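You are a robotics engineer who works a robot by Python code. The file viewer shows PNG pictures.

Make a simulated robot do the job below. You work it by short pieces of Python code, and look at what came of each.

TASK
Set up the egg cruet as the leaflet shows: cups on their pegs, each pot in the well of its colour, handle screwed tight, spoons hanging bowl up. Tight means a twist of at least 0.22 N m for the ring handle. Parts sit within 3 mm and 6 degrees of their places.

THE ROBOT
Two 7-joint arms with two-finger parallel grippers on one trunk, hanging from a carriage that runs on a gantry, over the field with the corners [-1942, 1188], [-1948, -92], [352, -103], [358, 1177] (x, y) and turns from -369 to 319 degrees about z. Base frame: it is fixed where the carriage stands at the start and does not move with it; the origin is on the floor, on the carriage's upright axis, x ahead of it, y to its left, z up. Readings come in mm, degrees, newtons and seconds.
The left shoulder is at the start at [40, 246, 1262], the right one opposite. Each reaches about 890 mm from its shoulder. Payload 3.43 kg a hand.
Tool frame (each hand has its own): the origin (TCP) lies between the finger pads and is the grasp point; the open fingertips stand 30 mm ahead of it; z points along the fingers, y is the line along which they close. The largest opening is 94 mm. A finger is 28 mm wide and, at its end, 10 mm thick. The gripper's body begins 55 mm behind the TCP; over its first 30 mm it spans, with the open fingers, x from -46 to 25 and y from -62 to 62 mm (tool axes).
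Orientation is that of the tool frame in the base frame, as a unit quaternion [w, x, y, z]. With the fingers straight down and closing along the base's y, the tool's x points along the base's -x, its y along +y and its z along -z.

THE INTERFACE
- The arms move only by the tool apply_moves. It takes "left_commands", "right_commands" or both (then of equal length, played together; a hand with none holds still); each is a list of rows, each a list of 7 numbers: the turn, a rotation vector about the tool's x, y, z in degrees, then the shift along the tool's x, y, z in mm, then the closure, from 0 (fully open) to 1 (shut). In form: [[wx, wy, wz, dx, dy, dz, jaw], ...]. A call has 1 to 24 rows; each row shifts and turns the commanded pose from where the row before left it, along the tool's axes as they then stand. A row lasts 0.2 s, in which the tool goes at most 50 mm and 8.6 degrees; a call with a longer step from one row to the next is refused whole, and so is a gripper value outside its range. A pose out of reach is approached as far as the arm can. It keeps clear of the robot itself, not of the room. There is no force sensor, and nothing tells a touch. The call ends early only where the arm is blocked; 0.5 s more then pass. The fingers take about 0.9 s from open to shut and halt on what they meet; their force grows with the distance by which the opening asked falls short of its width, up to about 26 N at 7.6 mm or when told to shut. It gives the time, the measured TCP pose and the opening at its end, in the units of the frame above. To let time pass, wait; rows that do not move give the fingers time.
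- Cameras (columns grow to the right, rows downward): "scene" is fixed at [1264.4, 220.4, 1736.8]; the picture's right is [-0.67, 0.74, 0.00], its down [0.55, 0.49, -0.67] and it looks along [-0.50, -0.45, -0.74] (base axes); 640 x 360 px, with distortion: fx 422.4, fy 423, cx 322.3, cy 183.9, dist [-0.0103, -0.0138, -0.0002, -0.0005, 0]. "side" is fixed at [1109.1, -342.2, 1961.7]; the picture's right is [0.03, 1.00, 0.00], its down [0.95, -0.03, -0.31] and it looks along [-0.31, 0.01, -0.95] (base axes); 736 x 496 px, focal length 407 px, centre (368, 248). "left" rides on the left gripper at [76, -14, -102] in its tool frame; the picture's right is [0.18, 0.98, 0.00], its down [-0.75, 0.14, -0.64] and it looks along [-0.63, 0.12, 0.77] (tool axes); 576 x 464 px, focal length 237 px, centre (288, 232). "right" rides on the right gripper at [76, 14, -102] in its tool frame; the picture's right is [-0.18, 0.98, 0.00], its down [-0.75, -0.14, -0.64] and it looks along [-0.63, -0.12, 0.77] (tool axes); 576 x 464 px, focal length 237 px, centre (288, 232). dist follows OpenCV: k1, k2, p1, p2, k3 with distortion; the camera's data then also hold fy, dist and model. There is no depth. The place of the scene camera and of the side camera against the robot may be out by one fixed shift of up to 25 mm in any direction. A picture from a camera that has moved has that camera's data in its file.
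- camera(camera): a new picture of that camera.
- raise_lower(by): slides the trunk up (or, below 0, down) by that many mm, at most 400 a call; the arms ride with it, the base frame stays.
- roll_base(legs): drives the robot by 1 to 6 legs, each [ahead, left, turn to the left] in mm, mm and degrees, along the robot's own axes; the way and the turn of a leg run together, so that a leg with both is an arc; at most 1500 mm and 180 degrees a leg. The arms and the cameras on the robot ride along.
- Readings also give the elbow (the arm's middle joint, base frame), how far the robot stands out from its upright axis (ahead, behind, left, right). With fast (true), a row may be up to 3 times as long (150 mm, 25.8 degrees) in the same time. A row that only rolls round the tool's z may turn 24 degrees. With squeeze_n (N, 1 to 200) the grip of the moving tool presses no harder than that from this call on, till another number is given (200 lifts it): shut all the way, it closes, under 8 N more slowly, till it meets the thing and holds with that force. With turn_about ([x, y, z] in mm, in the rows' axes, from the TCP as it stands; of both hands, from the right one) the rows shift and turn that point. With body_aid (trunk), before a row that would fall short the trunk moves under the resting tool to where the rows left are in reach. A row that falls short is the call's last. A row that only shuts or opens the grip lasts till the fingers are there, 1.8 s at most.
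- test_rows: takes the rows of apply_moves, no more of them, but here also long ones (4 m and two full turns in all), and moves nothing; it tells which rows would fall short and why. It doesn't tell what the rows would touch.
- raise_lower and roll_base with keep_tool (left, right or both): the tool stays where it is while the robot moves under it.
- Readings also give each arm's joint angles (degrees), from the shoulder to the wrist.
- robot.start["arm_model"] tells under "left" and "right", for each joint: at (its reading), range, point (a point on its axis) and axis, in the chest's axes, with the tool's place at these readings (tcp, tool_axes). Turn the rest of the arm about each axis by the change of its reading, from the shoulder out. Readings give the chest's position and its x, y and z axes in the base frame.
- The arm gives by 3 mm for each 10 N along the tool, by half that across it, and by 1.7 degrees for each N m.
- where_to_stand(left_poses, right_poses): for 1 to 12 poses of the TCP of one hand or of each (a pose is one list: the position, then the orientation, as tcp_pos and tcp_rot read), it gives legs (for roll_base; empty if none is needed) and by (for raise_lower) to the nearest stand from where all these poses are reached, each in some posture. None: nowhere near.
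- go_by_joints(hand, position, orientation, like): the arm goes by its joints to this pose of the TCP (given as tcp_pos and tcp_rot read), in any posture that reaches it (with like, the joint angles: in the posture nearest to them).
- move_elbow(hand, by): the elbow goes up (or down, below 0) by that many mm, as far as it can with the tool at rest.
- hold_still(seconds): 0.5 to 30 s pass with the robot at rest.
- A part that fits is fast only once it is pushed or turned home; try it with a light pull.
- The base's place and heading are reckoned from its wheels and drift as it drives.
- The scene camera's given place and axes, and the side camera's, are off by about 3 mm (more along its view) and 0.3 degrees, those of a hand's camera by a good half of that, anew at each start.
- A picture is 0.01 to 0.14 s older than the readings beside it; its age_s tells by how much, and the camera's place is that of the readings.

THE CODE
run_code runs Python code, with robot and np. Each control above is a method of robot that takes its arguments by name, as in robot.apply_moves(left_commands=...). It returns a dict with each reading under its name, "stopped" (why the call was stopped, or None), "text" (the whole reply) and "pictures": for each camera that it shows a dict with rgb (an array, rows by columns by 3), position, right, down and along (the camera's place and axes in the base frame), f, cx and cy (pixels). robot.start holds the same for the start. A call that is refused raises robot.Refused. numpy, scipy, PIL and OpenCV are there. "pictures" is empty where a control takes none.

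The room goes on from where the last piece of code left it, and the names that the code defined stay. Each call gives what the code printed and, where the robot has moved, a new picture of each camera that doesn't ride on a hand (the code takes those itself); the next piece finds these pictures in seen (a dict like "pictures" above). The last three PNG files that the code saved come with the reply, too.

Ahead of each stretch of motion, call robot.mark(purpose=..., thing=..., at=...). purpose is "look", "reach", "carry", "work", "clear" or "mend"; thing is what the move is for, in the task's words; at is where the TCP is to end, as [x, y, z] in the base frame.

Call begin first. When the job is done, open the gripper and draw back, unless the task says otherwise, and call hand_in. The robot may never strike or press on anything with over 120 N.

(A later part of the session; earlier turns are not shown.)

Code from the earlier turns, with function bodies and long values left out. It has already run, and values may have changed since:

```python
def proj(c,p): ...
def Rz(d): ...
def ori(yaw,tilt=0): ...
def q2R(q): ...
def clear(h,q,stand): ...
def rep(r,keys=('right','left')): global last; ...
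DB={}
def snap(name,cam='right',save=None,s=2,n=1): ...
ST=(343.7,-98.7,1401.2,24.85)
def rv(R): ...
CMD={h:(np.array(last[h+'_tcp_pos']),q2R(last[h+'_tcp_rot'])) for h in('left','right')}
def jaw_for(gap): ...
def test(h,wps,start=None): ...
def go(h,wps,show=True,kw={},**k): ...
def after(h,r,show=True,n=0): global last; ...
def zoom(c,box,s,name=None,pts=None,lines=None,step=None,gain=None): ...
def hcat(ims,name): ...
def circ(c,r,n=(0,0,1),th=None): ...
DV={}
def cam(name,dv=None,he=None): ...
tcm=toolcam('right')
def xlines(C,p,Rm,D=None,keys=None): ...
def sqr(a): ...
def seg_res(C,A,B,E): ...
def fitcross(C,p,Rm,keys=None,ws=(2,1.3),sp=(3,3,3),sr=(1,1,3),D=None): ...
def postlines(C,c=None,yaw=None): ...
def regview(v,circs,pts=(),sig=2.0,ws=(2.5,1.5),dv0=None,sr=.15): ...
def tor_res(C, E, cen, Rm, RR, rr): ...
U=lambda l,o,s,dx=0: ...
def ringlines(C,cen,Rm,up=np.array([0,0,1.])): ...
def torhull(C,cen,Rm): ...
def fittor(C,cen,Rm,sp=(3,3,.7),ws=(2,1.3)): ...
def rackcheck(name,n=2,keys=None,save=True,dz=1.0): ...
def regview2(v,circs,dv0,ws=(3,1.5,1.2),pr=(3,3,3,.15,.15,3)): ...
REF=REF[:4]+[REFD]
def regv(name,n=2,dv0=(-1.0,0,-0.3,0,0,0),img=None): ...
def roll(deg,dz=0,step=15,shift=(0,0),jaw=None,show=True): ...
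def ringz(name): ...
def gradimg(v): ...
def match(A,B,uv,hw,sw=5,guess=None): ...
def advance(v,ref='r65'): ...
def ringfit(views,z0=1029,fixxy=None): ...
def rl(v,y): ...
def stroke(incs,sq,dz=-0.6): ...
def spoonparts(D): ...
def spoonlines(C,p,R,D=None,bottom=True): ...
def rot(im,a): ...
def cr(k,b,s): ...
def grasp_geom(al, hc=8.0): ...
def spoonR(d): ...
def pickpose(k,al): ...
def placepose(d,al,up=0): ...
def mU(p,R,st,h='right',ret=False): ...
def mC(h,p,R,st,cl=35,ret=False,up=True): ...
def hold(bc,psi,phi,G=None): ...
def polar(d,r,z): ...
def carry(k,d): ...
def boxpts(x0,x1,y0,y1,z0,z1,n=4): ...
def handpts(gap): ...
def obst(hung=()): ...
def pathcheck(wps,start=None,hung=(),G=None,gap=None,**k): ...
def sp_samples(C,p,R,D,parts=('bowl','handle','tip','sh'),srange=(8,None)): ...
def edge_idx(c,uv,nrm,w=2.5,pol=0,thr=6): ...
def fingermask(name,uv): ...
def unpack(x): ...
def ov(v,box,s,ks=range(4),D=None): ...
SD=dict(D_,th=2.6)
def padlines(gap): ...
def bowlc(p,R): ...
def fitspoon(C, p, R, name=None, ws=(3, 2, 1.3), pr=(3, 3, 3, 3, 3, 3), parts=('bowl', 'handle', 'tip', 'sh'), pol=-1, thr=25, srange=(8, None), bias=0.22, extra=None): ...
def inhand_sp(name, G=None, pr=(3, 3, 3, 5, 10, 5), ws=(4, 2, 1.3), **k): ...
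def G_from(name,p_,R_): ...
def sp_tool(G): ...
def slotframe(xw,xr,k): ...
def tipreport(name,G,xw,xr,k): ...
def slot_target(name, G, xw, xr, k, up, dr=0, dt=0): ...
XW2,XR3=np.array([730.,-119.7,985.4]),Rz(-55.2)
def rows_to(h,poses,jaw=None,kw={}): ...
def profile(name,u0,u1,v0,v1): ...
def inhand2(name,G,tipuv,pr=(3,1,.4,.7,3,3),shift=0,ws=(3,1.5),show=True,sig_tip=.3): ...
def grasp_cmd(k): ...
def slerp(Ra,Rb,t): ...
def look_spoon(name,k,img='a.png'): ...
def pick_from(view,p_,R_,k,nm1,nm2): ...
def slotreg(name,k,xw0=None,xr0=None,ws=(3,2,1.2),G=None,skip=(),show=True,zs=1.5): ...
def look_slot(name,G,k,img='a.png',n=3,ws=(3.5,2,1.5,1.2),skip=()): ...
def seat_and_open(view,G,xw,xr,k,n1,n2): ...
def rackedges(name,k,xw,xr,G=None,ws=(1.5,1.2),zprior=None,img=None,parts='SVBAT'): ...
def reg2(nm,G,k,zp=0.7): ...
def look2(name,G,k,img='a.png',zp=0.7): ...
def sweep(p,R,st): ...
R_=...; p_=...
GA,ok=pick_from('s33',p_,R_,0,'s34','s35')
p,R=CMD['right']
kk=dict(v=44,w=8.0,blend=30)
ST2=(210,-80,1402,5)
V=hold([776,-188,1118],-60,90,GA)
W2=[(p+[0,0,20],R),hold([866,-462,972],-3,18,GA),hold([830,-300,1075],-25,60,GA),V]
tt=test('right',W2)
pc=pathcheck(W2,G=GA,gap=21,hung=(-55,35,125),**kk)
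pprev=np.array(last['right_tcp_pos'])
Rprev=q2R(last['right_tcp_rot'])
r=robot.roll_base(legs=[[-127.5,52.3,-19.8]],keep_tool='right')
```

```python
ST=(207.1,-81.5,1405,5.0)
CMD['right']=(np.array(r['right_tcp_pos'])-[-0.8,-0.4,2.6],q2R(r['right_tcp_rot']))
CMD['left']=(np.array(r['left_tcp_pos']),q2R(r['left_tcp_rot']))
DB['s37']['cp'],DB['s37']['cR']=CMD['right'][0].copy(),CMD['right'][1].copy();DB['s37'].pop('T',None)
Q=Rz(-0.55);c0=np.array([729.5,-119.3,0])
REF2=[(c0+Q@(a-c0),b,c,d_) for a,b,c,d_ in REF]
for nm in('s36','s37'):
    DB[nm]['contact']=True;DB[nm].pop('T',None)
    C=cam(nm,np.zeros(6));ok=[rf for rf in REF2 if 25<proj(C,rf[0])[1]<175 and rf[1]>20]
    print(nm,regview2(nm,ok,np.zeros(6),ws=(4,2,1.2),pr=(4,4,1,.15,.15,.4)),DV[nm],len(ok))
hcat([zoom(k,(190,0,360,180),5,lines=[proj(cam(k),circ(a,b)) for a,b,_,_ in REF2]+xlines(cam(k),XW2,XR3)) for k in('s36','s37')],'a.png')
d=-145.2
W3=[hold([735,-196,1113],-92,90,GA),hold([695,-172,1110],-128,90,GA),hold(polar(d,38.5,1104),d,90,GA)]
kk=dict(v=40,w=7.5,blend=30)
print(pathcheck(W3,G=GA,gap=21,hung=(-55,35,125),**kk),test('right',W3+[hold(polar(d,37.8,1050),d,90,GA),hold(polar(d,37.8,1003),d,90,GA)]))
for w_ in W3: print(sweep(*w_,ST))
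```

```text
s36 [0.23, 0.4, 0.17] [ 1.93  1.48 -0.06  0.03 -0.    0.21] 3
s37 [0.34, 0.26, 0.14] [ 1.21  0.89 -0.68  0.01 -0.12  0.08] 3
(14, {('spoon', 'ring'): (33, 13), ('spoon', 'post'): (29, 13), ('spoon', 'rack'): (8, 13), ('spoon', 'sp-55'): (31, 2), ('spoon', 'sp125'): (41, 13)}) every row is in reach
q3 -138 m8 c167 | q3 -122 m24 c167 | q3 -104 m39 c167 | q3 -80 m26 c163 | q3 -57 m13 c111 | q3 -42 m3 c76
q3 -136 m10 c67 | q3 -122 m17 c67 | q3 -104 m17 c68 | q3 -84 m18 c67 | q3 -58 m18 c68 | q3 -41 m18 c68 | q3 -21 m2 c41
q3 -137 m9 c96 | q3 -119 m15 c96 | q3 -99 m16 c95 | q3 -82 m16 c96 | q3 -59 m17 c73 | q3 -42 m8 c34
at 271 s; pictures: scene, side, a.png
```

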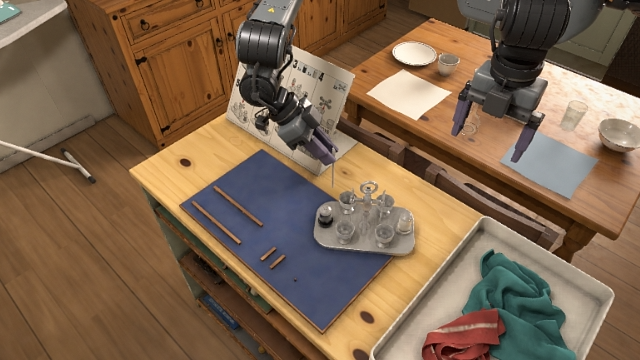

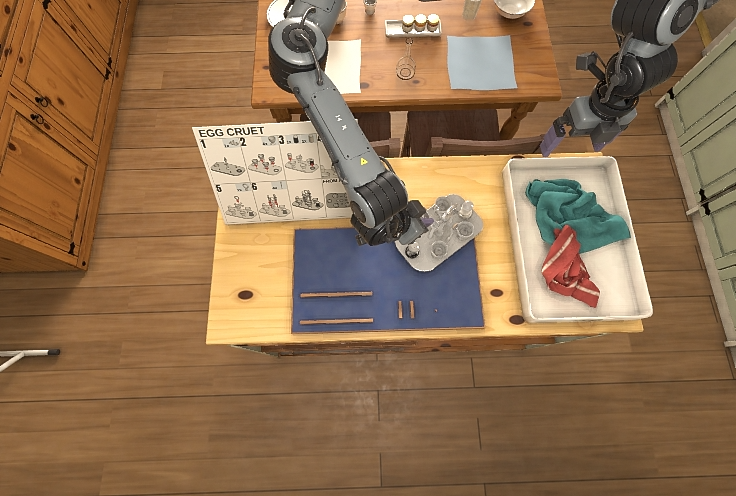

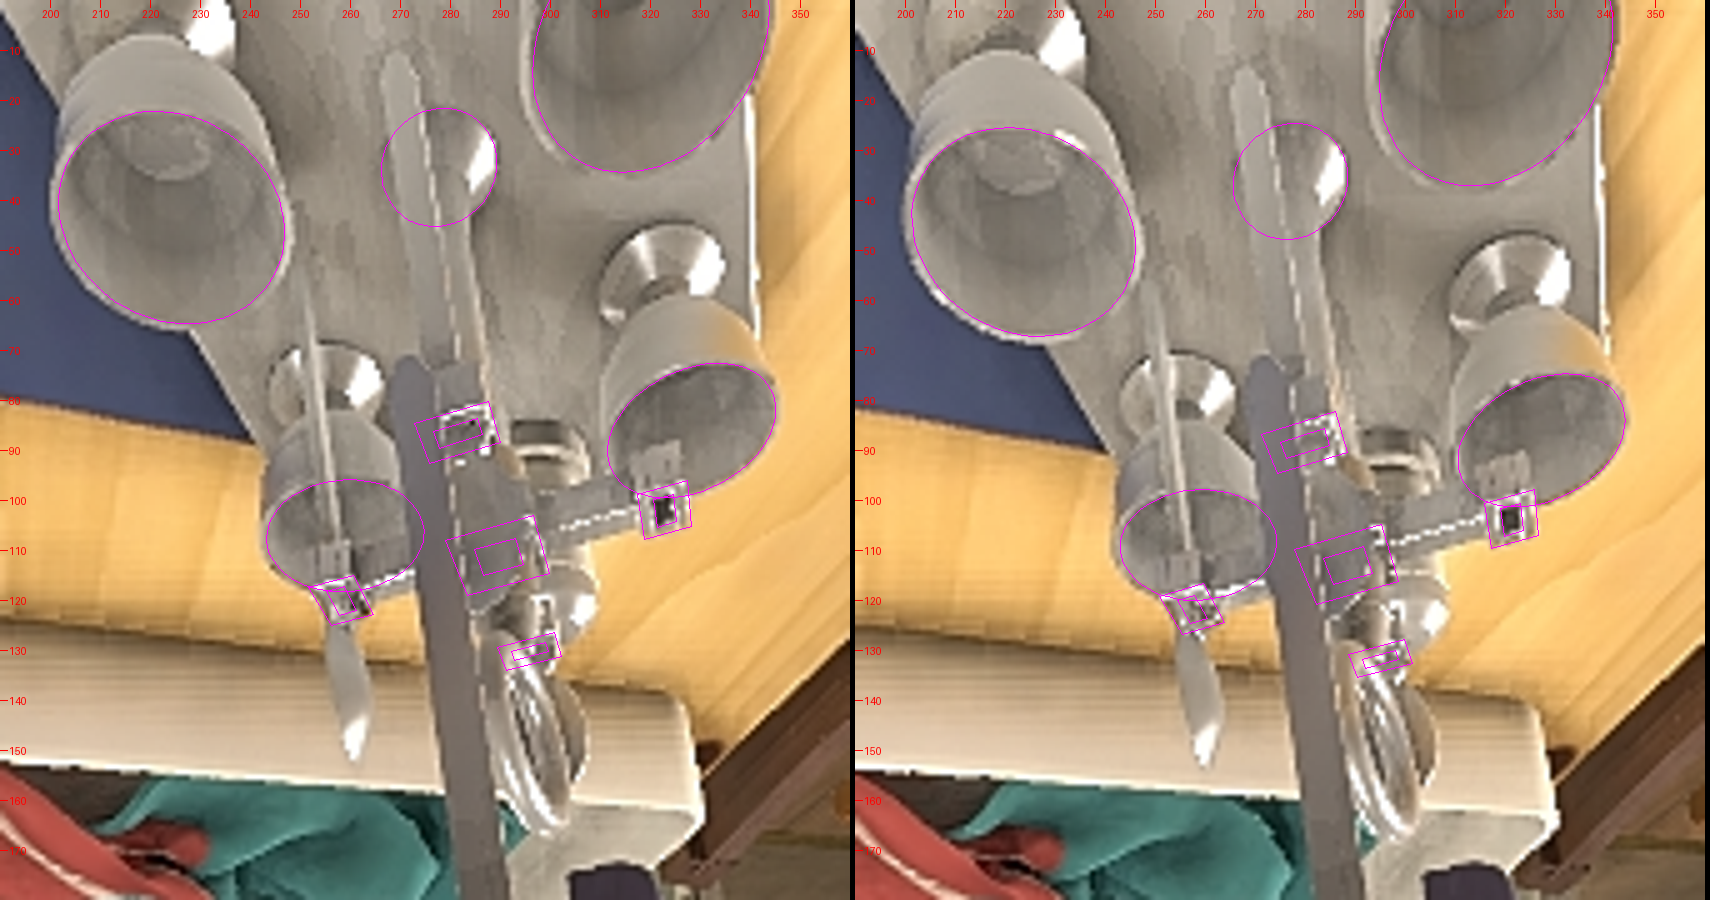

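```python
r=go('right',W3,**kk)
xw,xr=look2('s38',GA,3);profile('s38',266,279,65,76)
print(proj(tcm,sp_tool(GA)[0]+sp_tool(GA)[1]@[SD['L'],0,0]))
print(clear('right',np.array(r['right_joint angles']),ST))
zoom('s38',(200,10,360,150),7,'b.png',lines=xlines(cam('s38'),xw,xr))
```

```text
rows 14 t=273.9 right pos [680.8, -153.6, 1118.3] err [0.33 0.77 2.42] rot err [ 0.17 -0.08 -0.02] gap 20.3 q [67.9, 51.2, -81.1, 127.2, -54.4, -39.9, 117.1] el [508.2, -547.5, 1324.8] chest z 1409.0 stopped None
s38 d [ 0.25  0.27 -0.59] {'S': (20, 0.2), 'V': (14, -0.02), 'B': (22, 0.25), 'A': (16, -0.14), 'T': (12, -0.16)} sig [0.39 0.25 0.46]
  rack [ 730.82 -119.93  984.87]
  tip rel slot (radial,tang,up) [ 1.48 -1.4  11.62] shoulder [ 1.58 -1.25 99.68] twist,pitch,side [ 0.13  0.06 -0.09]
s38 cols [266, 267, 268, 269, 270, 271, 272, 273, 274, 275, 276, 277, 278]
65 195 174 204 188 191 184 165 254 170 156 134 143 172
66 188 185 174 185 178 248 232 244 166 169 140 149 178
67 137 173 196 187 214 197 194 212 178 177 143 161 176
68 172 200 175 174 202 202 202 190 188 180 140 160 166
69 164 203 178 181 182 209 198 200 193 181 153 150 157
70  99 211 186 190 202 200 182 196 199 175 155 145 175
71  91 198 188 171 170 170 170 171 205 169 156 150 174
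72 134 203 179 168 174 174 174 170 190 173 159 145 163
73 149 165 181 177 173 173 173 174 174 170 149 139 164
74 144 158 152 178 174 173 173 174 175 187 158 157 161
75 144 124 175 177 173 174 174 174 174 178 171 164 147
[271.45  70.05]
95.97229557639052
at 274 s; pictures: scene, side, a.png, b.png
```

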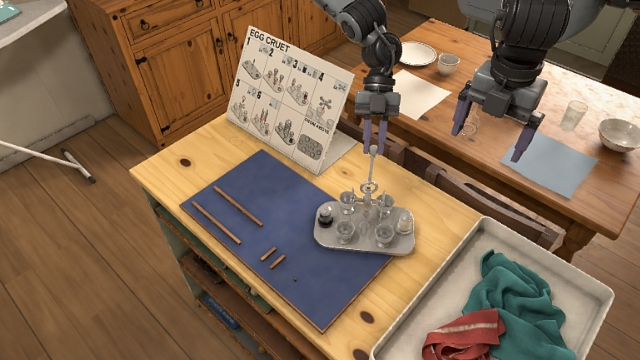

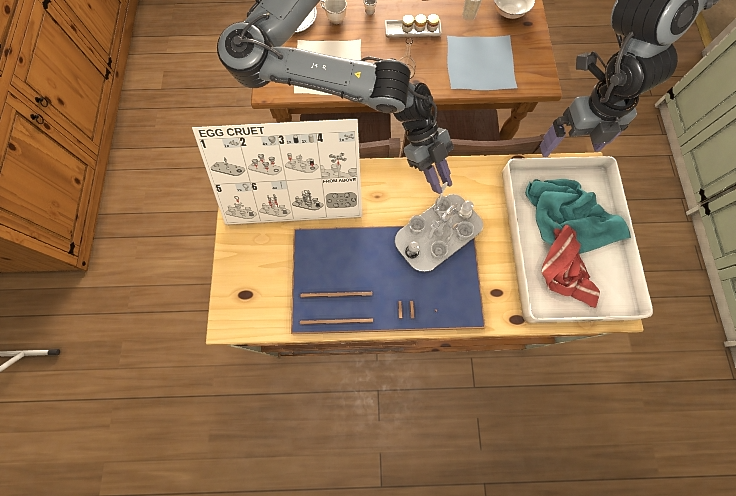

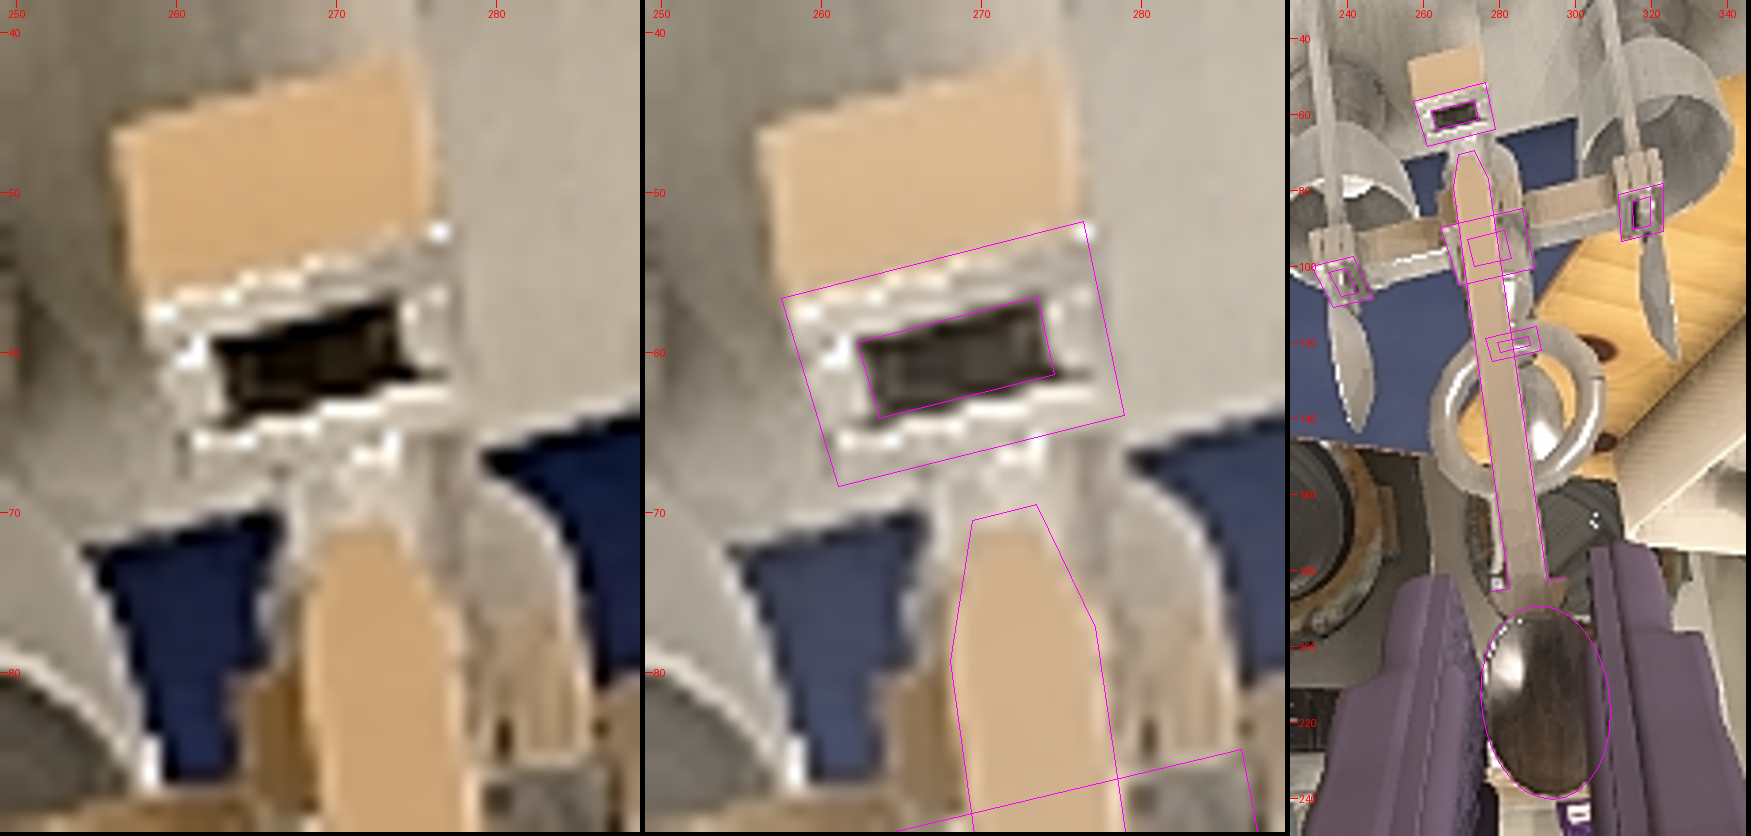

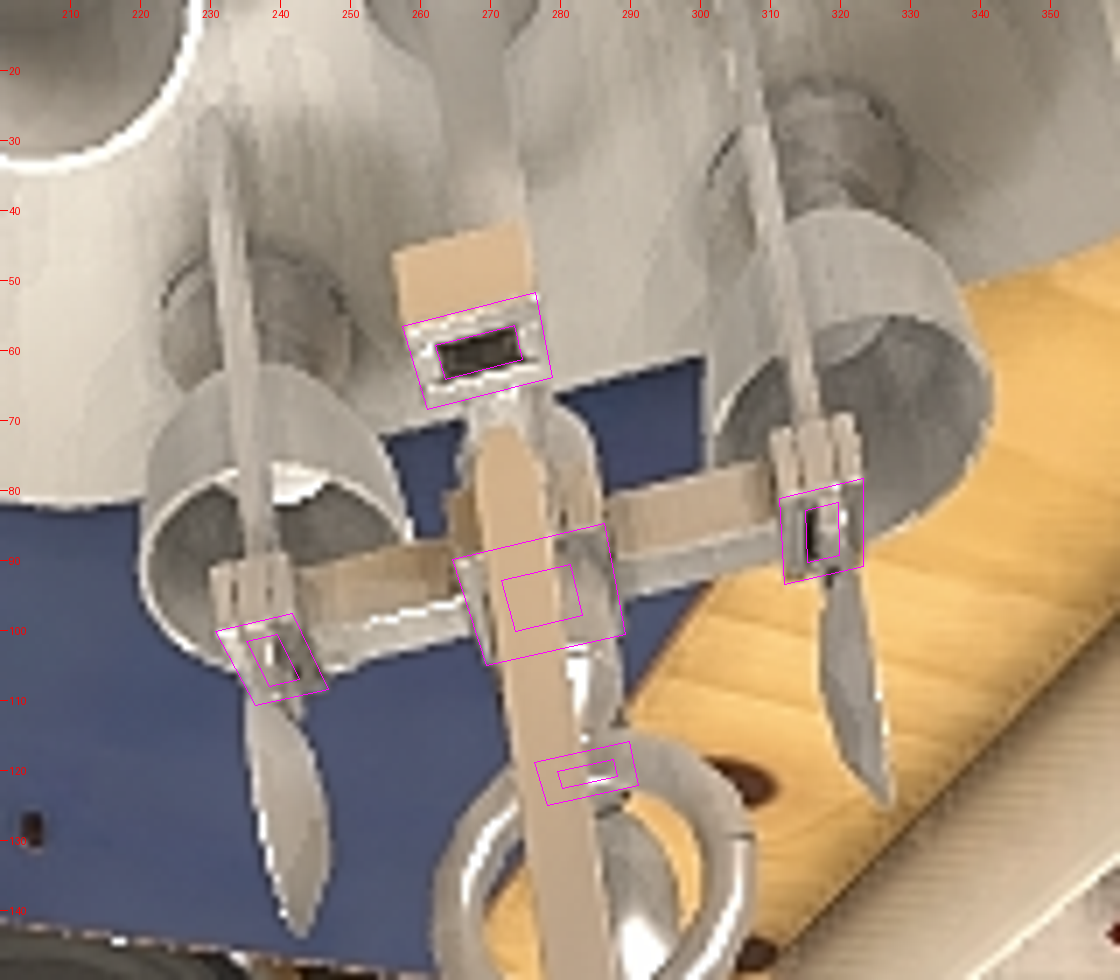

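```python
GB=inhand2('s38',GA,np.array([271.8,70.9]));tipreport('s38',GB,xw,xr,3)
T=slot_target('s38',GB,xw,xr,3,SD['L']+3.2,dr=0.7)
print(T[0]-CMD['right'][0],np.degrees(rv(T[1]@CMD['right'][1].T)))
r=go('right',[T],v=8)
xw,xr=look2('s39',GB,3);reg2('s39',GB,3,5);
```

```text
s38 d(axial,side,face,roll,pitch,yaw) [ 0.33 -0.05 -0.02 -0.05  0.56 -0.  ] bowl [-8.83 -0.18 23.32] tip [ 59.26  -1.81 108.34] n 53
  tip rel slot (radial,tang,up) [ 0.45 -1.44 11.31] shoulder [ 1.41 -1.3  99.36] twist,pitch,side [ 0.09  0.62 -0.09]
[ 1.62 -0.44 -7.85] [-0.43  0.46  0.09]
rows 3 t=274.8 right pos [681.0, -154.4, 1111.3] err [-1.09  0.41  3.27] rot err [ 0.11 -0.16 -0.13] gap 20.3 q [67.2, 50.9, -81.5, 126.3, -53.6, -40.1, 116.0] el [507.5, -546.4, 1322.5] chest z 1409.0 stopped None
s39 d [-0.34 -0.04  0.02] {'S': (14, -0.0), 'V': (14, 0.05), 'B': (22, 0.11), 'A': (15, -0.1), 'T': (13, -0.0)} sig [0.33 0.23 0.38]
  rack [ 730.56 -120.09  985.79]
  tip rel slot (radial,tang,up) [ 0.97 -0.53  3.91] shoulder [ 1.06 -0.65 91.97] twist,pitch,side [0.18 0.06 0.07]
s39 d [-0.39 -0.08  0.07] {'S': (14, -0.0), 'V': (14, 0.05), 'B': (22, 0.11), 'A': (15, -0.1), 'T': (13, 0.0)} sig [0.37 0.25 0.43]
  rack [ 730.52 -120.13  985.85]
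  tip rel slot (radial,tang,up) [ 0.91 -0.54  3.86] shoulder [ 1.   -0.65 91.92] twist,pitch,side [0.17 0.06 0.07]
at 275 s; pictures: scene, side, a.png
```

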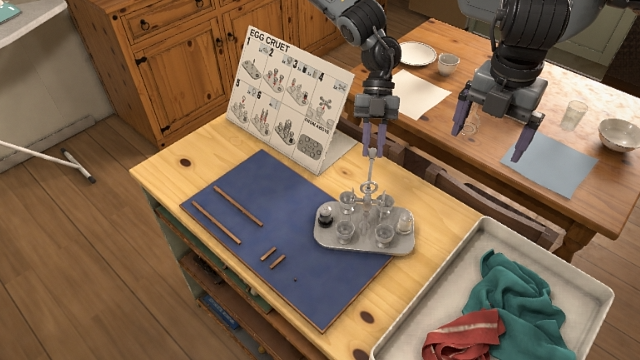

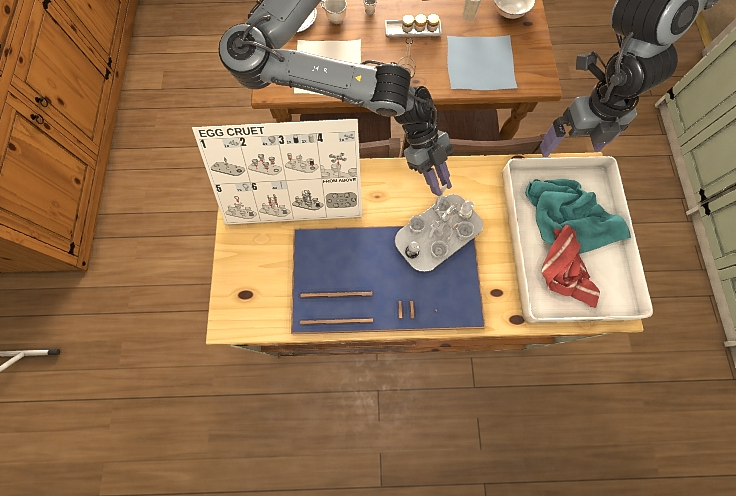

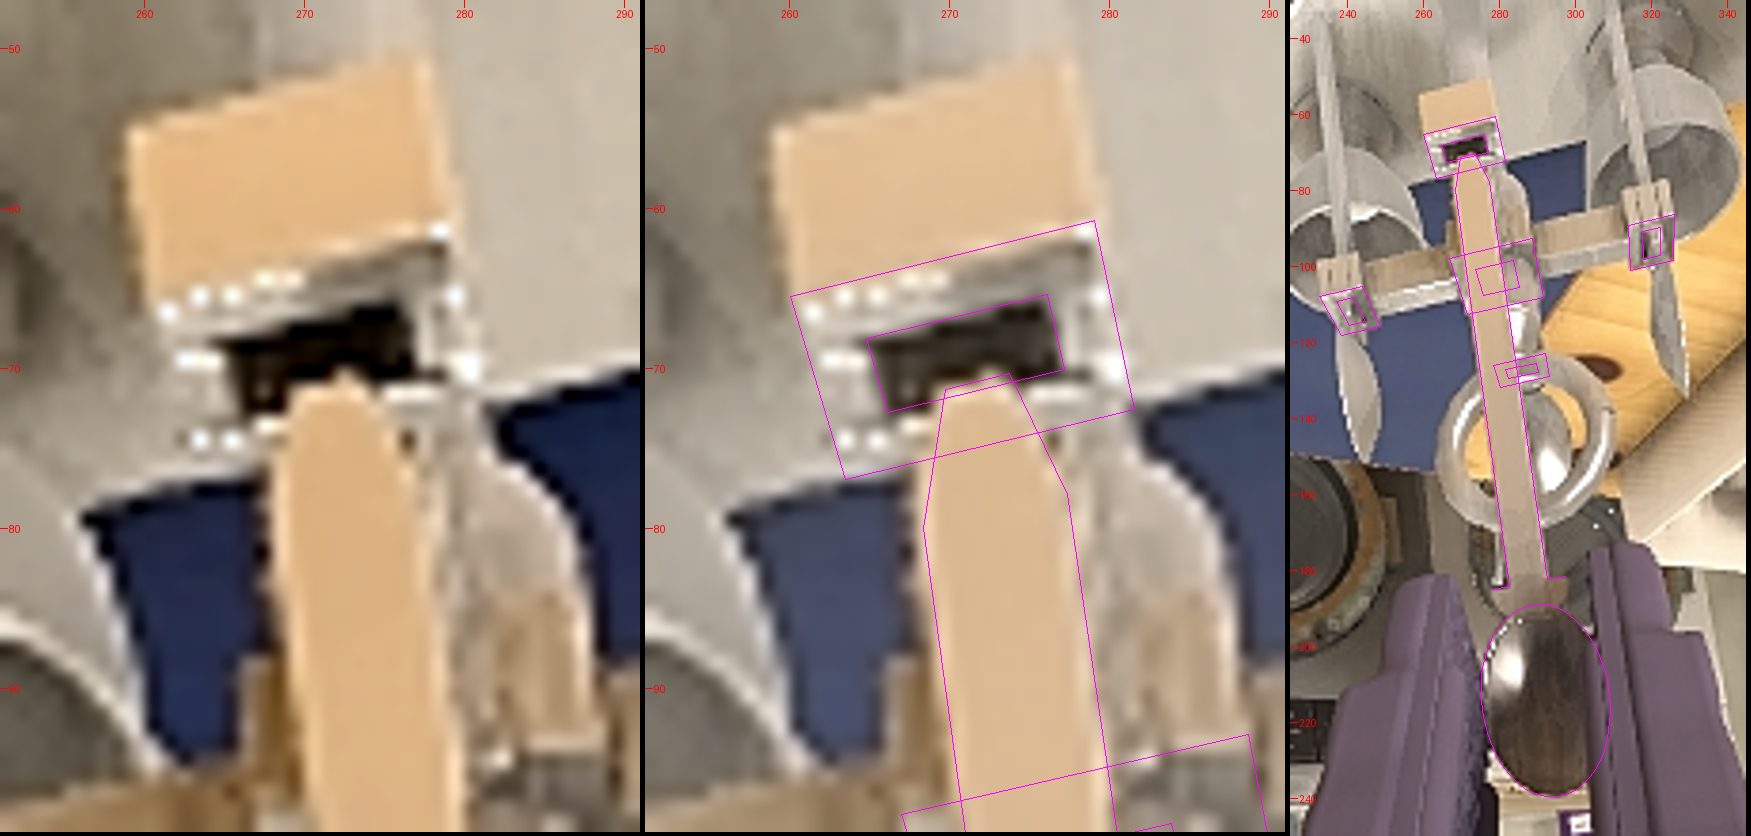

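```python
p,R=CMD['right'];F=slotframe(xw,xr,3)[1];cx=F@[-0.15,0.4,0]
r=rows_to('right',[(p+cx-[0,0,z],R) for z in (2.5,5.8)])
xw,xr=look2('s40',GB,3)
```

```text
rows 2 t=275.7 right pos [682.3, -154.2, 1104.5] err [-0.14  0.85  2.27] rot err [ 0.11 -0.16 -0.13] gap 20.3 q [66.2, 51.1, -81.8, 125.8, -52.1, -40.5, 114.4] el [507.1, -546.7, 1317.9] chest z 1409.0 stopped None
s40 d [ 0.27  0.39 -0.57] {'S': (5, 0.02), 'V': (14, -0.14), 'B': (21, 0.11), 'A': (16, -0.04), 'T': (14, -0.08)} sig [0.35 0.24 0.38]
  rack [ 730.99 -120.49  984.96]
  tip rel slot (radial,tang,up) [ 0.73  0.09 -2.91] shoulder [ 0.79 -0.02 85.14] twist,pitch,side [0.11 0.04 0.07]
at 276 s; pictures: scene, side, a.png
```

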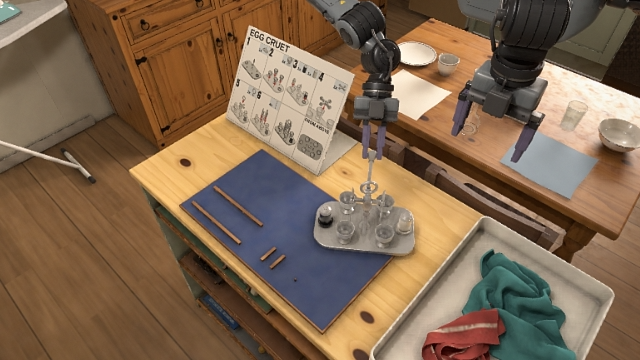

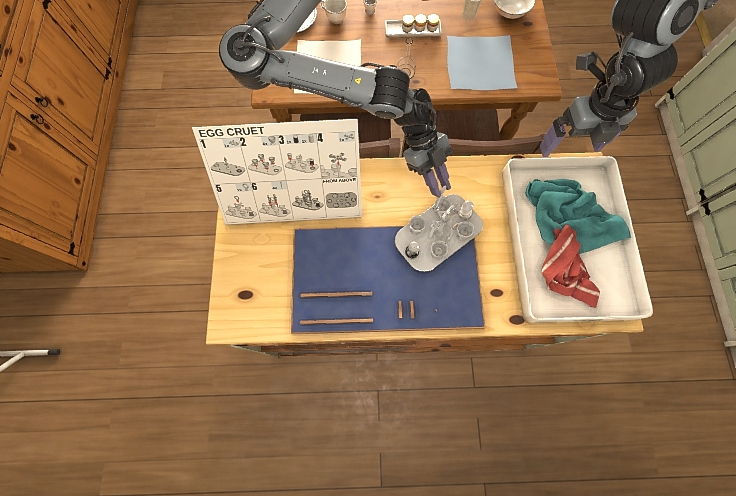

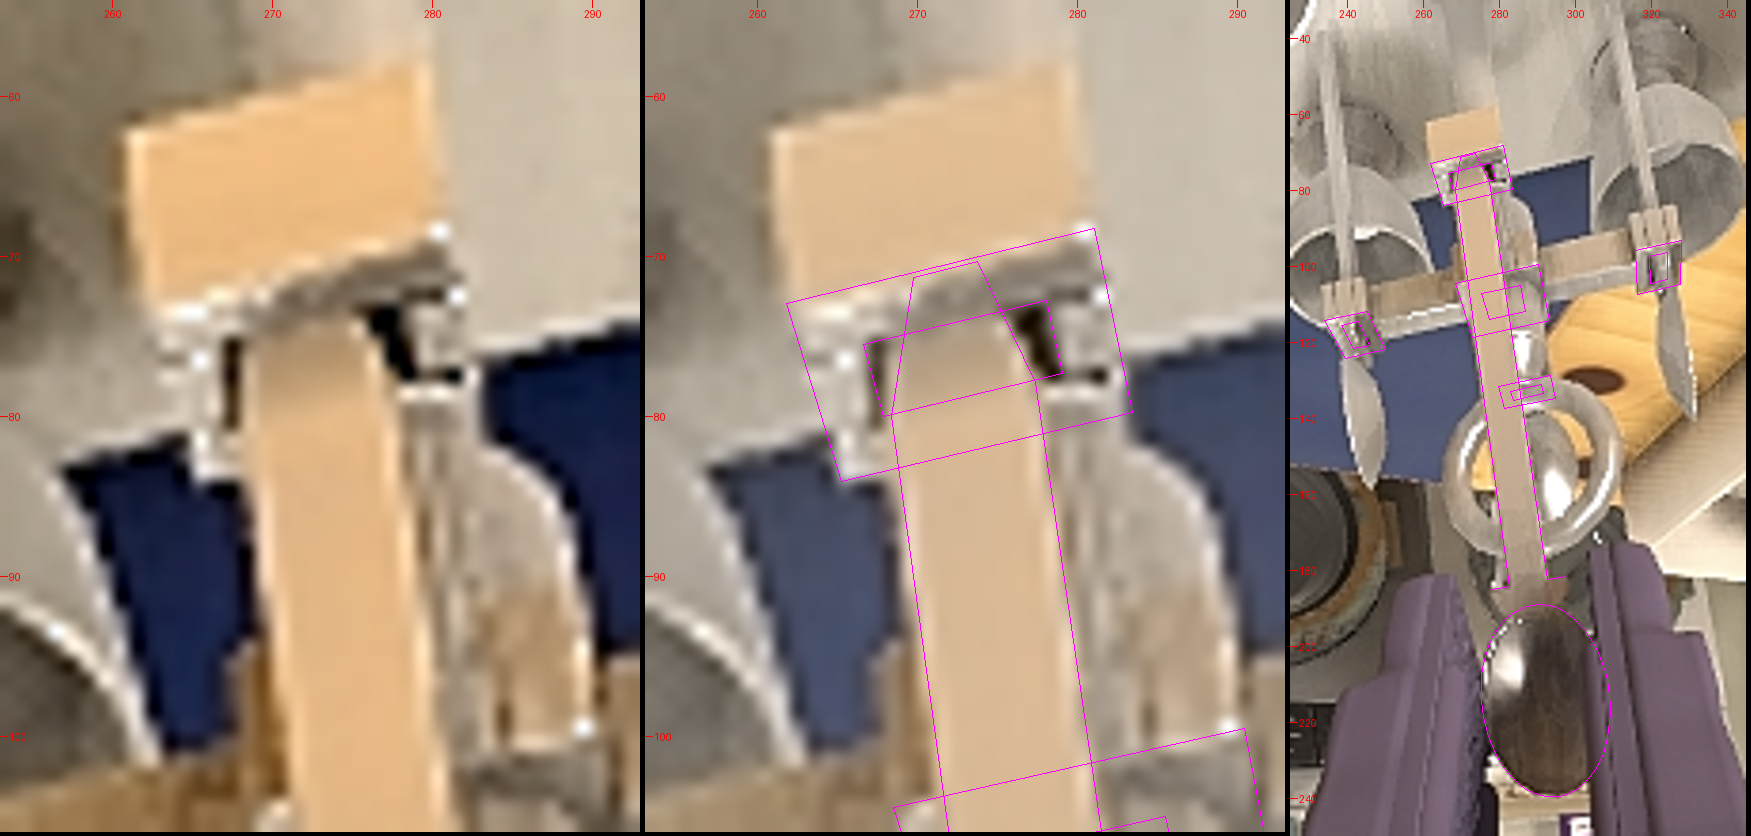

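```python
p,R=CMD['right'];cx=F@[-0.15,0,0]
tt=test('right',[(p+cx-[0,0,z],R) for z in (20,40,60,86)]);print(tt,sweep(p-[0,0,62],R,ST),sweep(p-[0,0,85],R,ST),sep='\n')
if 'every row' in tt:
    r=rows_to('right',[(p+cx-[0,0,z],R) for z in (3,8,18,32,47,58,63)])
    xw,xr=look2('s41',GB,3)
    print('clear',clear('right',np.array(r['right_joint angles']),(207.1,-81.5,r['chest position'][2],5.0)))
```

```text
every row is in reach
q3 -141 m5 c83 | q3 -116 m22 c83 | q3 -100 m23 c83 | q3 -81 m23 c73 | q3 -61 m24 c45 | q3 -38 m24 c10 | q3 -19 m19 c-8 | q3 -7 m12 c-18
q3 -142 m4 c81 | q3 -120 m25 c78 | q3 -98 m25 c63 | q3 -82 m25 c51 | q3 -59 m26 c24 | q3 -42 m26 c0 | q3 -21 m27 c-19 | q3 -8 m25 c-22
rows 7 t=277.4 right pos [681.8, -155.6, 1040.1] err [-0.77 -0.64  0.87] rot err [ 0.26 -0.27 -0.08] gap 20.3 q [60.2, 51.0, -86.9, 120.8, -37.2, -42.8, 101.3] el [495.8, -549.7, 1291.2] chest z 1405.4 stopped None
s41 d [ 0.28 -0.01 -0.98] {'S': (3, 0.07), 'V': (14, 0.01), 'B': (15, 0.03), 'A': (15, 0.0), 'T': (14, 0.06)} sig [0.44 0.26 0.26]
  rack [ 730.87 -120.63  984.48]
  tip rel slot (radial,tang,up) [  0.64   0.1  -65.86] shoulder [ 0.8   0.01 22.2 ] twist,pitch,side [-0.02  0.1   0.06]
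clear 78.07460359441168
at 277 s; pictures: scene, side, a.png
```

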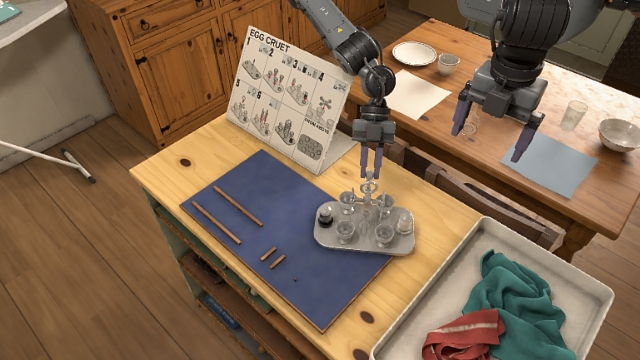

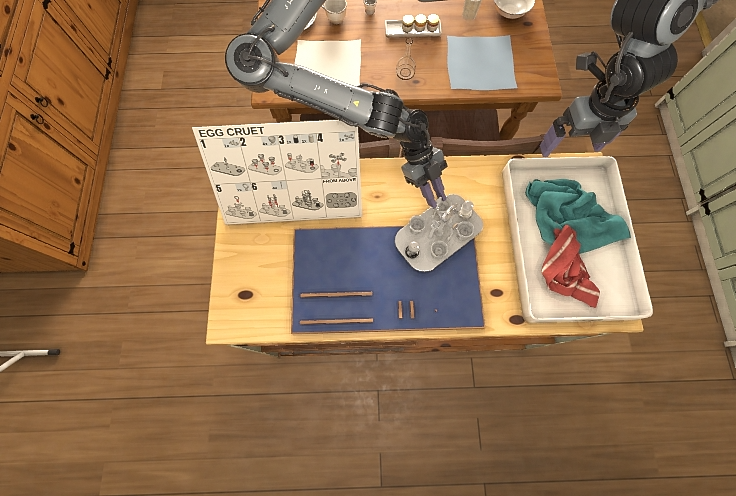

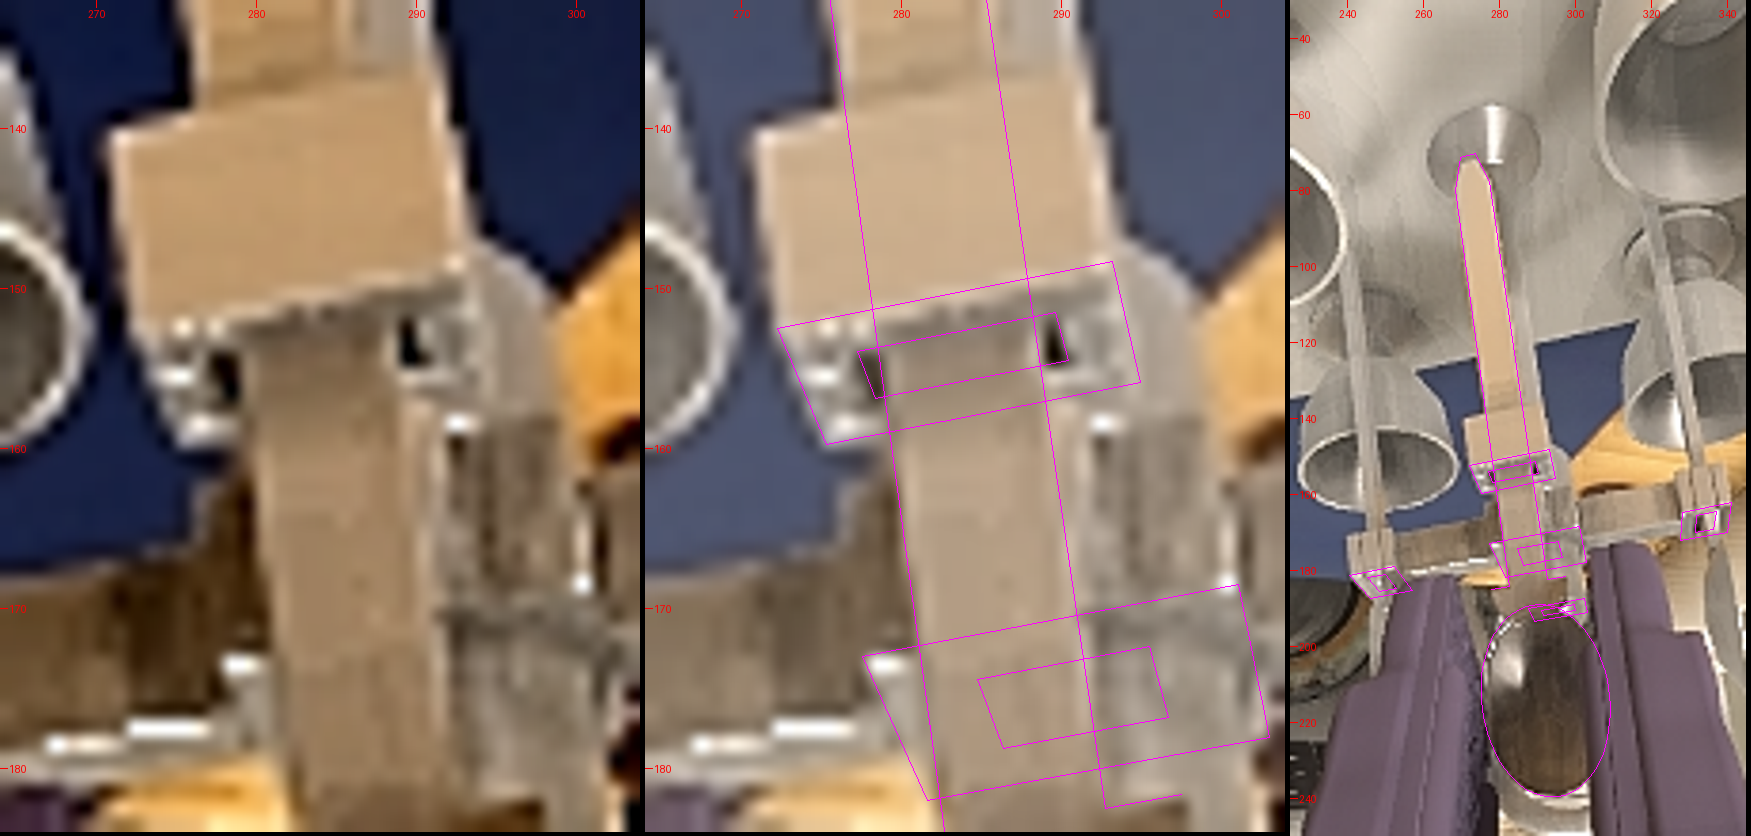

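```python
seat_and_open('s41',GB,xw,xr,3,'s42','s43')
print('clear',clear('right',np.array(last['right_joint angles']),(207.1,-81.5,last['chest position'][2],5.0)))
p,R=CMD['right'];o=Rz(-145.2)@[1,0,0]
W=[(p+22*o+[0,0,28],R,jaw_for(40)),(p+26*o+[0,0,85],slerp(R,ori(35,0),.45),jaw_for(70)),(np.array([672,-160,1165.]),ori(35,0),0.)]
print(pathcheck(W,hung=(-55,35,125,-145),blend=20),test('right',W))
for w_ in W: print(sweep(w_[0],w_[1],ST))
```

```text
[  0.3    0.19 -21.86]
rows 5 t=278.7 right pos [682.7, -153.6, 1019.0] err [-0.17  1.17  1.63] rot err [ 0.08 -0.21  0.  ] gap 20.3 q [57.7, 50.5, -88.2, 118.5, -32.0, -43.0, 96.5] el [491.4, -548.5, 1277.9] chest z 1405.3 stopped None
rows 1 t=279.5 right pos [682.9, -153.4, 1019.1] err [0.03 1.37 1.73] rot err [-0.14  0.25 -0.15] gap 38.3 q [58.0, 50.2, -88.0, 118.4, -33.3, -42.9, 97.5] el [493.8, -545.7, 1280.7] chest z 1405.3 stopped None
clear 59.541392223375794
(8, {('hand', 'ring'): (29, 0), ('hand', 'post'): (30, 0), ('hand', 'rack'): (21, 0), ('hand', 'sp-55'): (22, 0), ('hand', 'sp125'): (23, 0), ('hand', 'sp-145'): (7, 0)}) every row is in reach
q3 -141 m5 c69 | q3 -120 m18 c69 | q3 -102 m19 c69 | q3 -81 m19 c69 | q3 -62 m19 c53 | q3 -38 m20 c24 | q3 -21 m18 c4 | q3 -4 m6 c-6
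q3 -137 m9 c94 | q3 -122 m20 c94 | q3 -101 m18 c94 | q3 -82 m7 c94 | q3 -35 m1 c25 | q3 -30 m2 c35
q3 -141 m5 c184 | q3 -120 m19 c184 | q3 -104 m4 c184
at 280 s; pictures: scene, side, a.png
```

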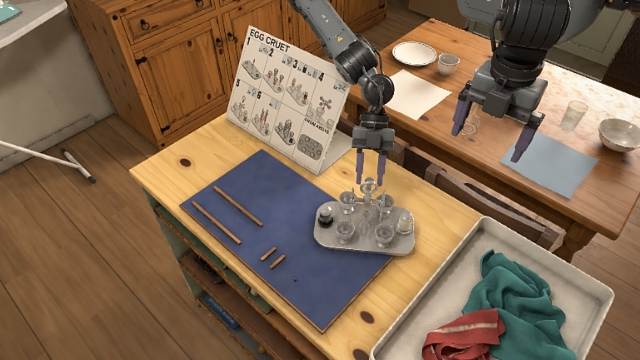

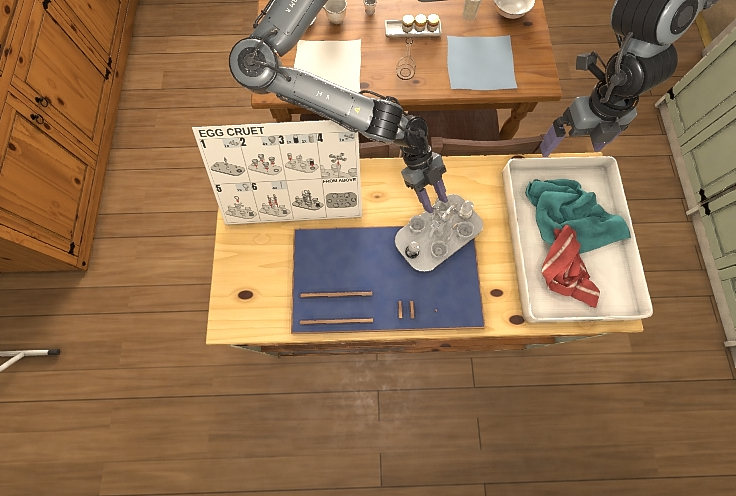

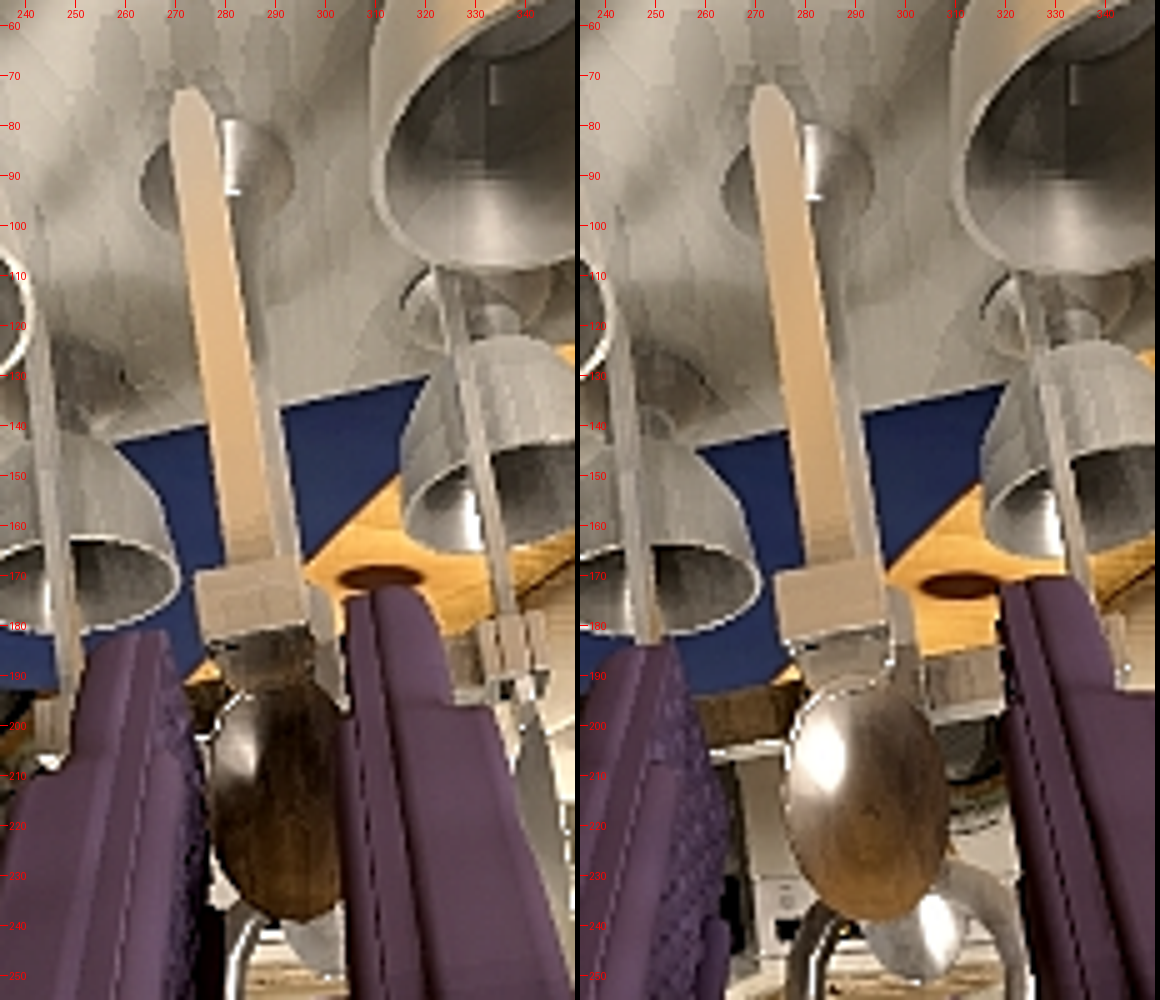

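```python
Rf=ori(35,12)
W=[(p+22*o+[0,0,28],R,jaw_for(40)),(p+24*o+[0,0,85],slerp(R,Rf,.5),jaw_for(70)),(np.array([668,-163,1165.]),Rf,0.)]
tt=test('right',W);print(pathcheck(W,hung=(-55,35,125,-145),blend=20),tt)
if 'every row' in tt:
    robot.mark(purpose="clear",thing="egg cruet",at=[668,-163,1165])
    r=go('right',W,blend=20,v=32)
    snap('s44','right',n=4)
    zoom('s44',(170,30,410,220),6,'a.png')
    snap('scF','scene',n=4);snap('sdF','side',n=4)
    hcat([zoom('scF',(305,165,425,265),8),zoom('sdF',(385,185,495,280),8)],'b.png')
```

```text
(6, {('hand', 'ring'): (29, 0), ('hand', 'post'): (30, 0), ('hand', 'rack'): (21, 0), ('hand', 'sp-55'): (22, 0), ('hand', 'sp125'): (23, 0), ('hand', 'sp-145'): (8, 0)}) every row is in reach
rows 7 t=281.4 right pos [668.1, -162.8, 1165.9] err [0.1 0.2 0.9] rot err [0.02 0.08 0.24] gap 93.9 q [96.4, 36.5, -92.9, 116.9, -80.8, -4.2, 139.9] el [573.2, -473.0, 1436.3] chest z 1402.9 stopped None
at 281 s; pictures: scene, side, a.png, b.png
```

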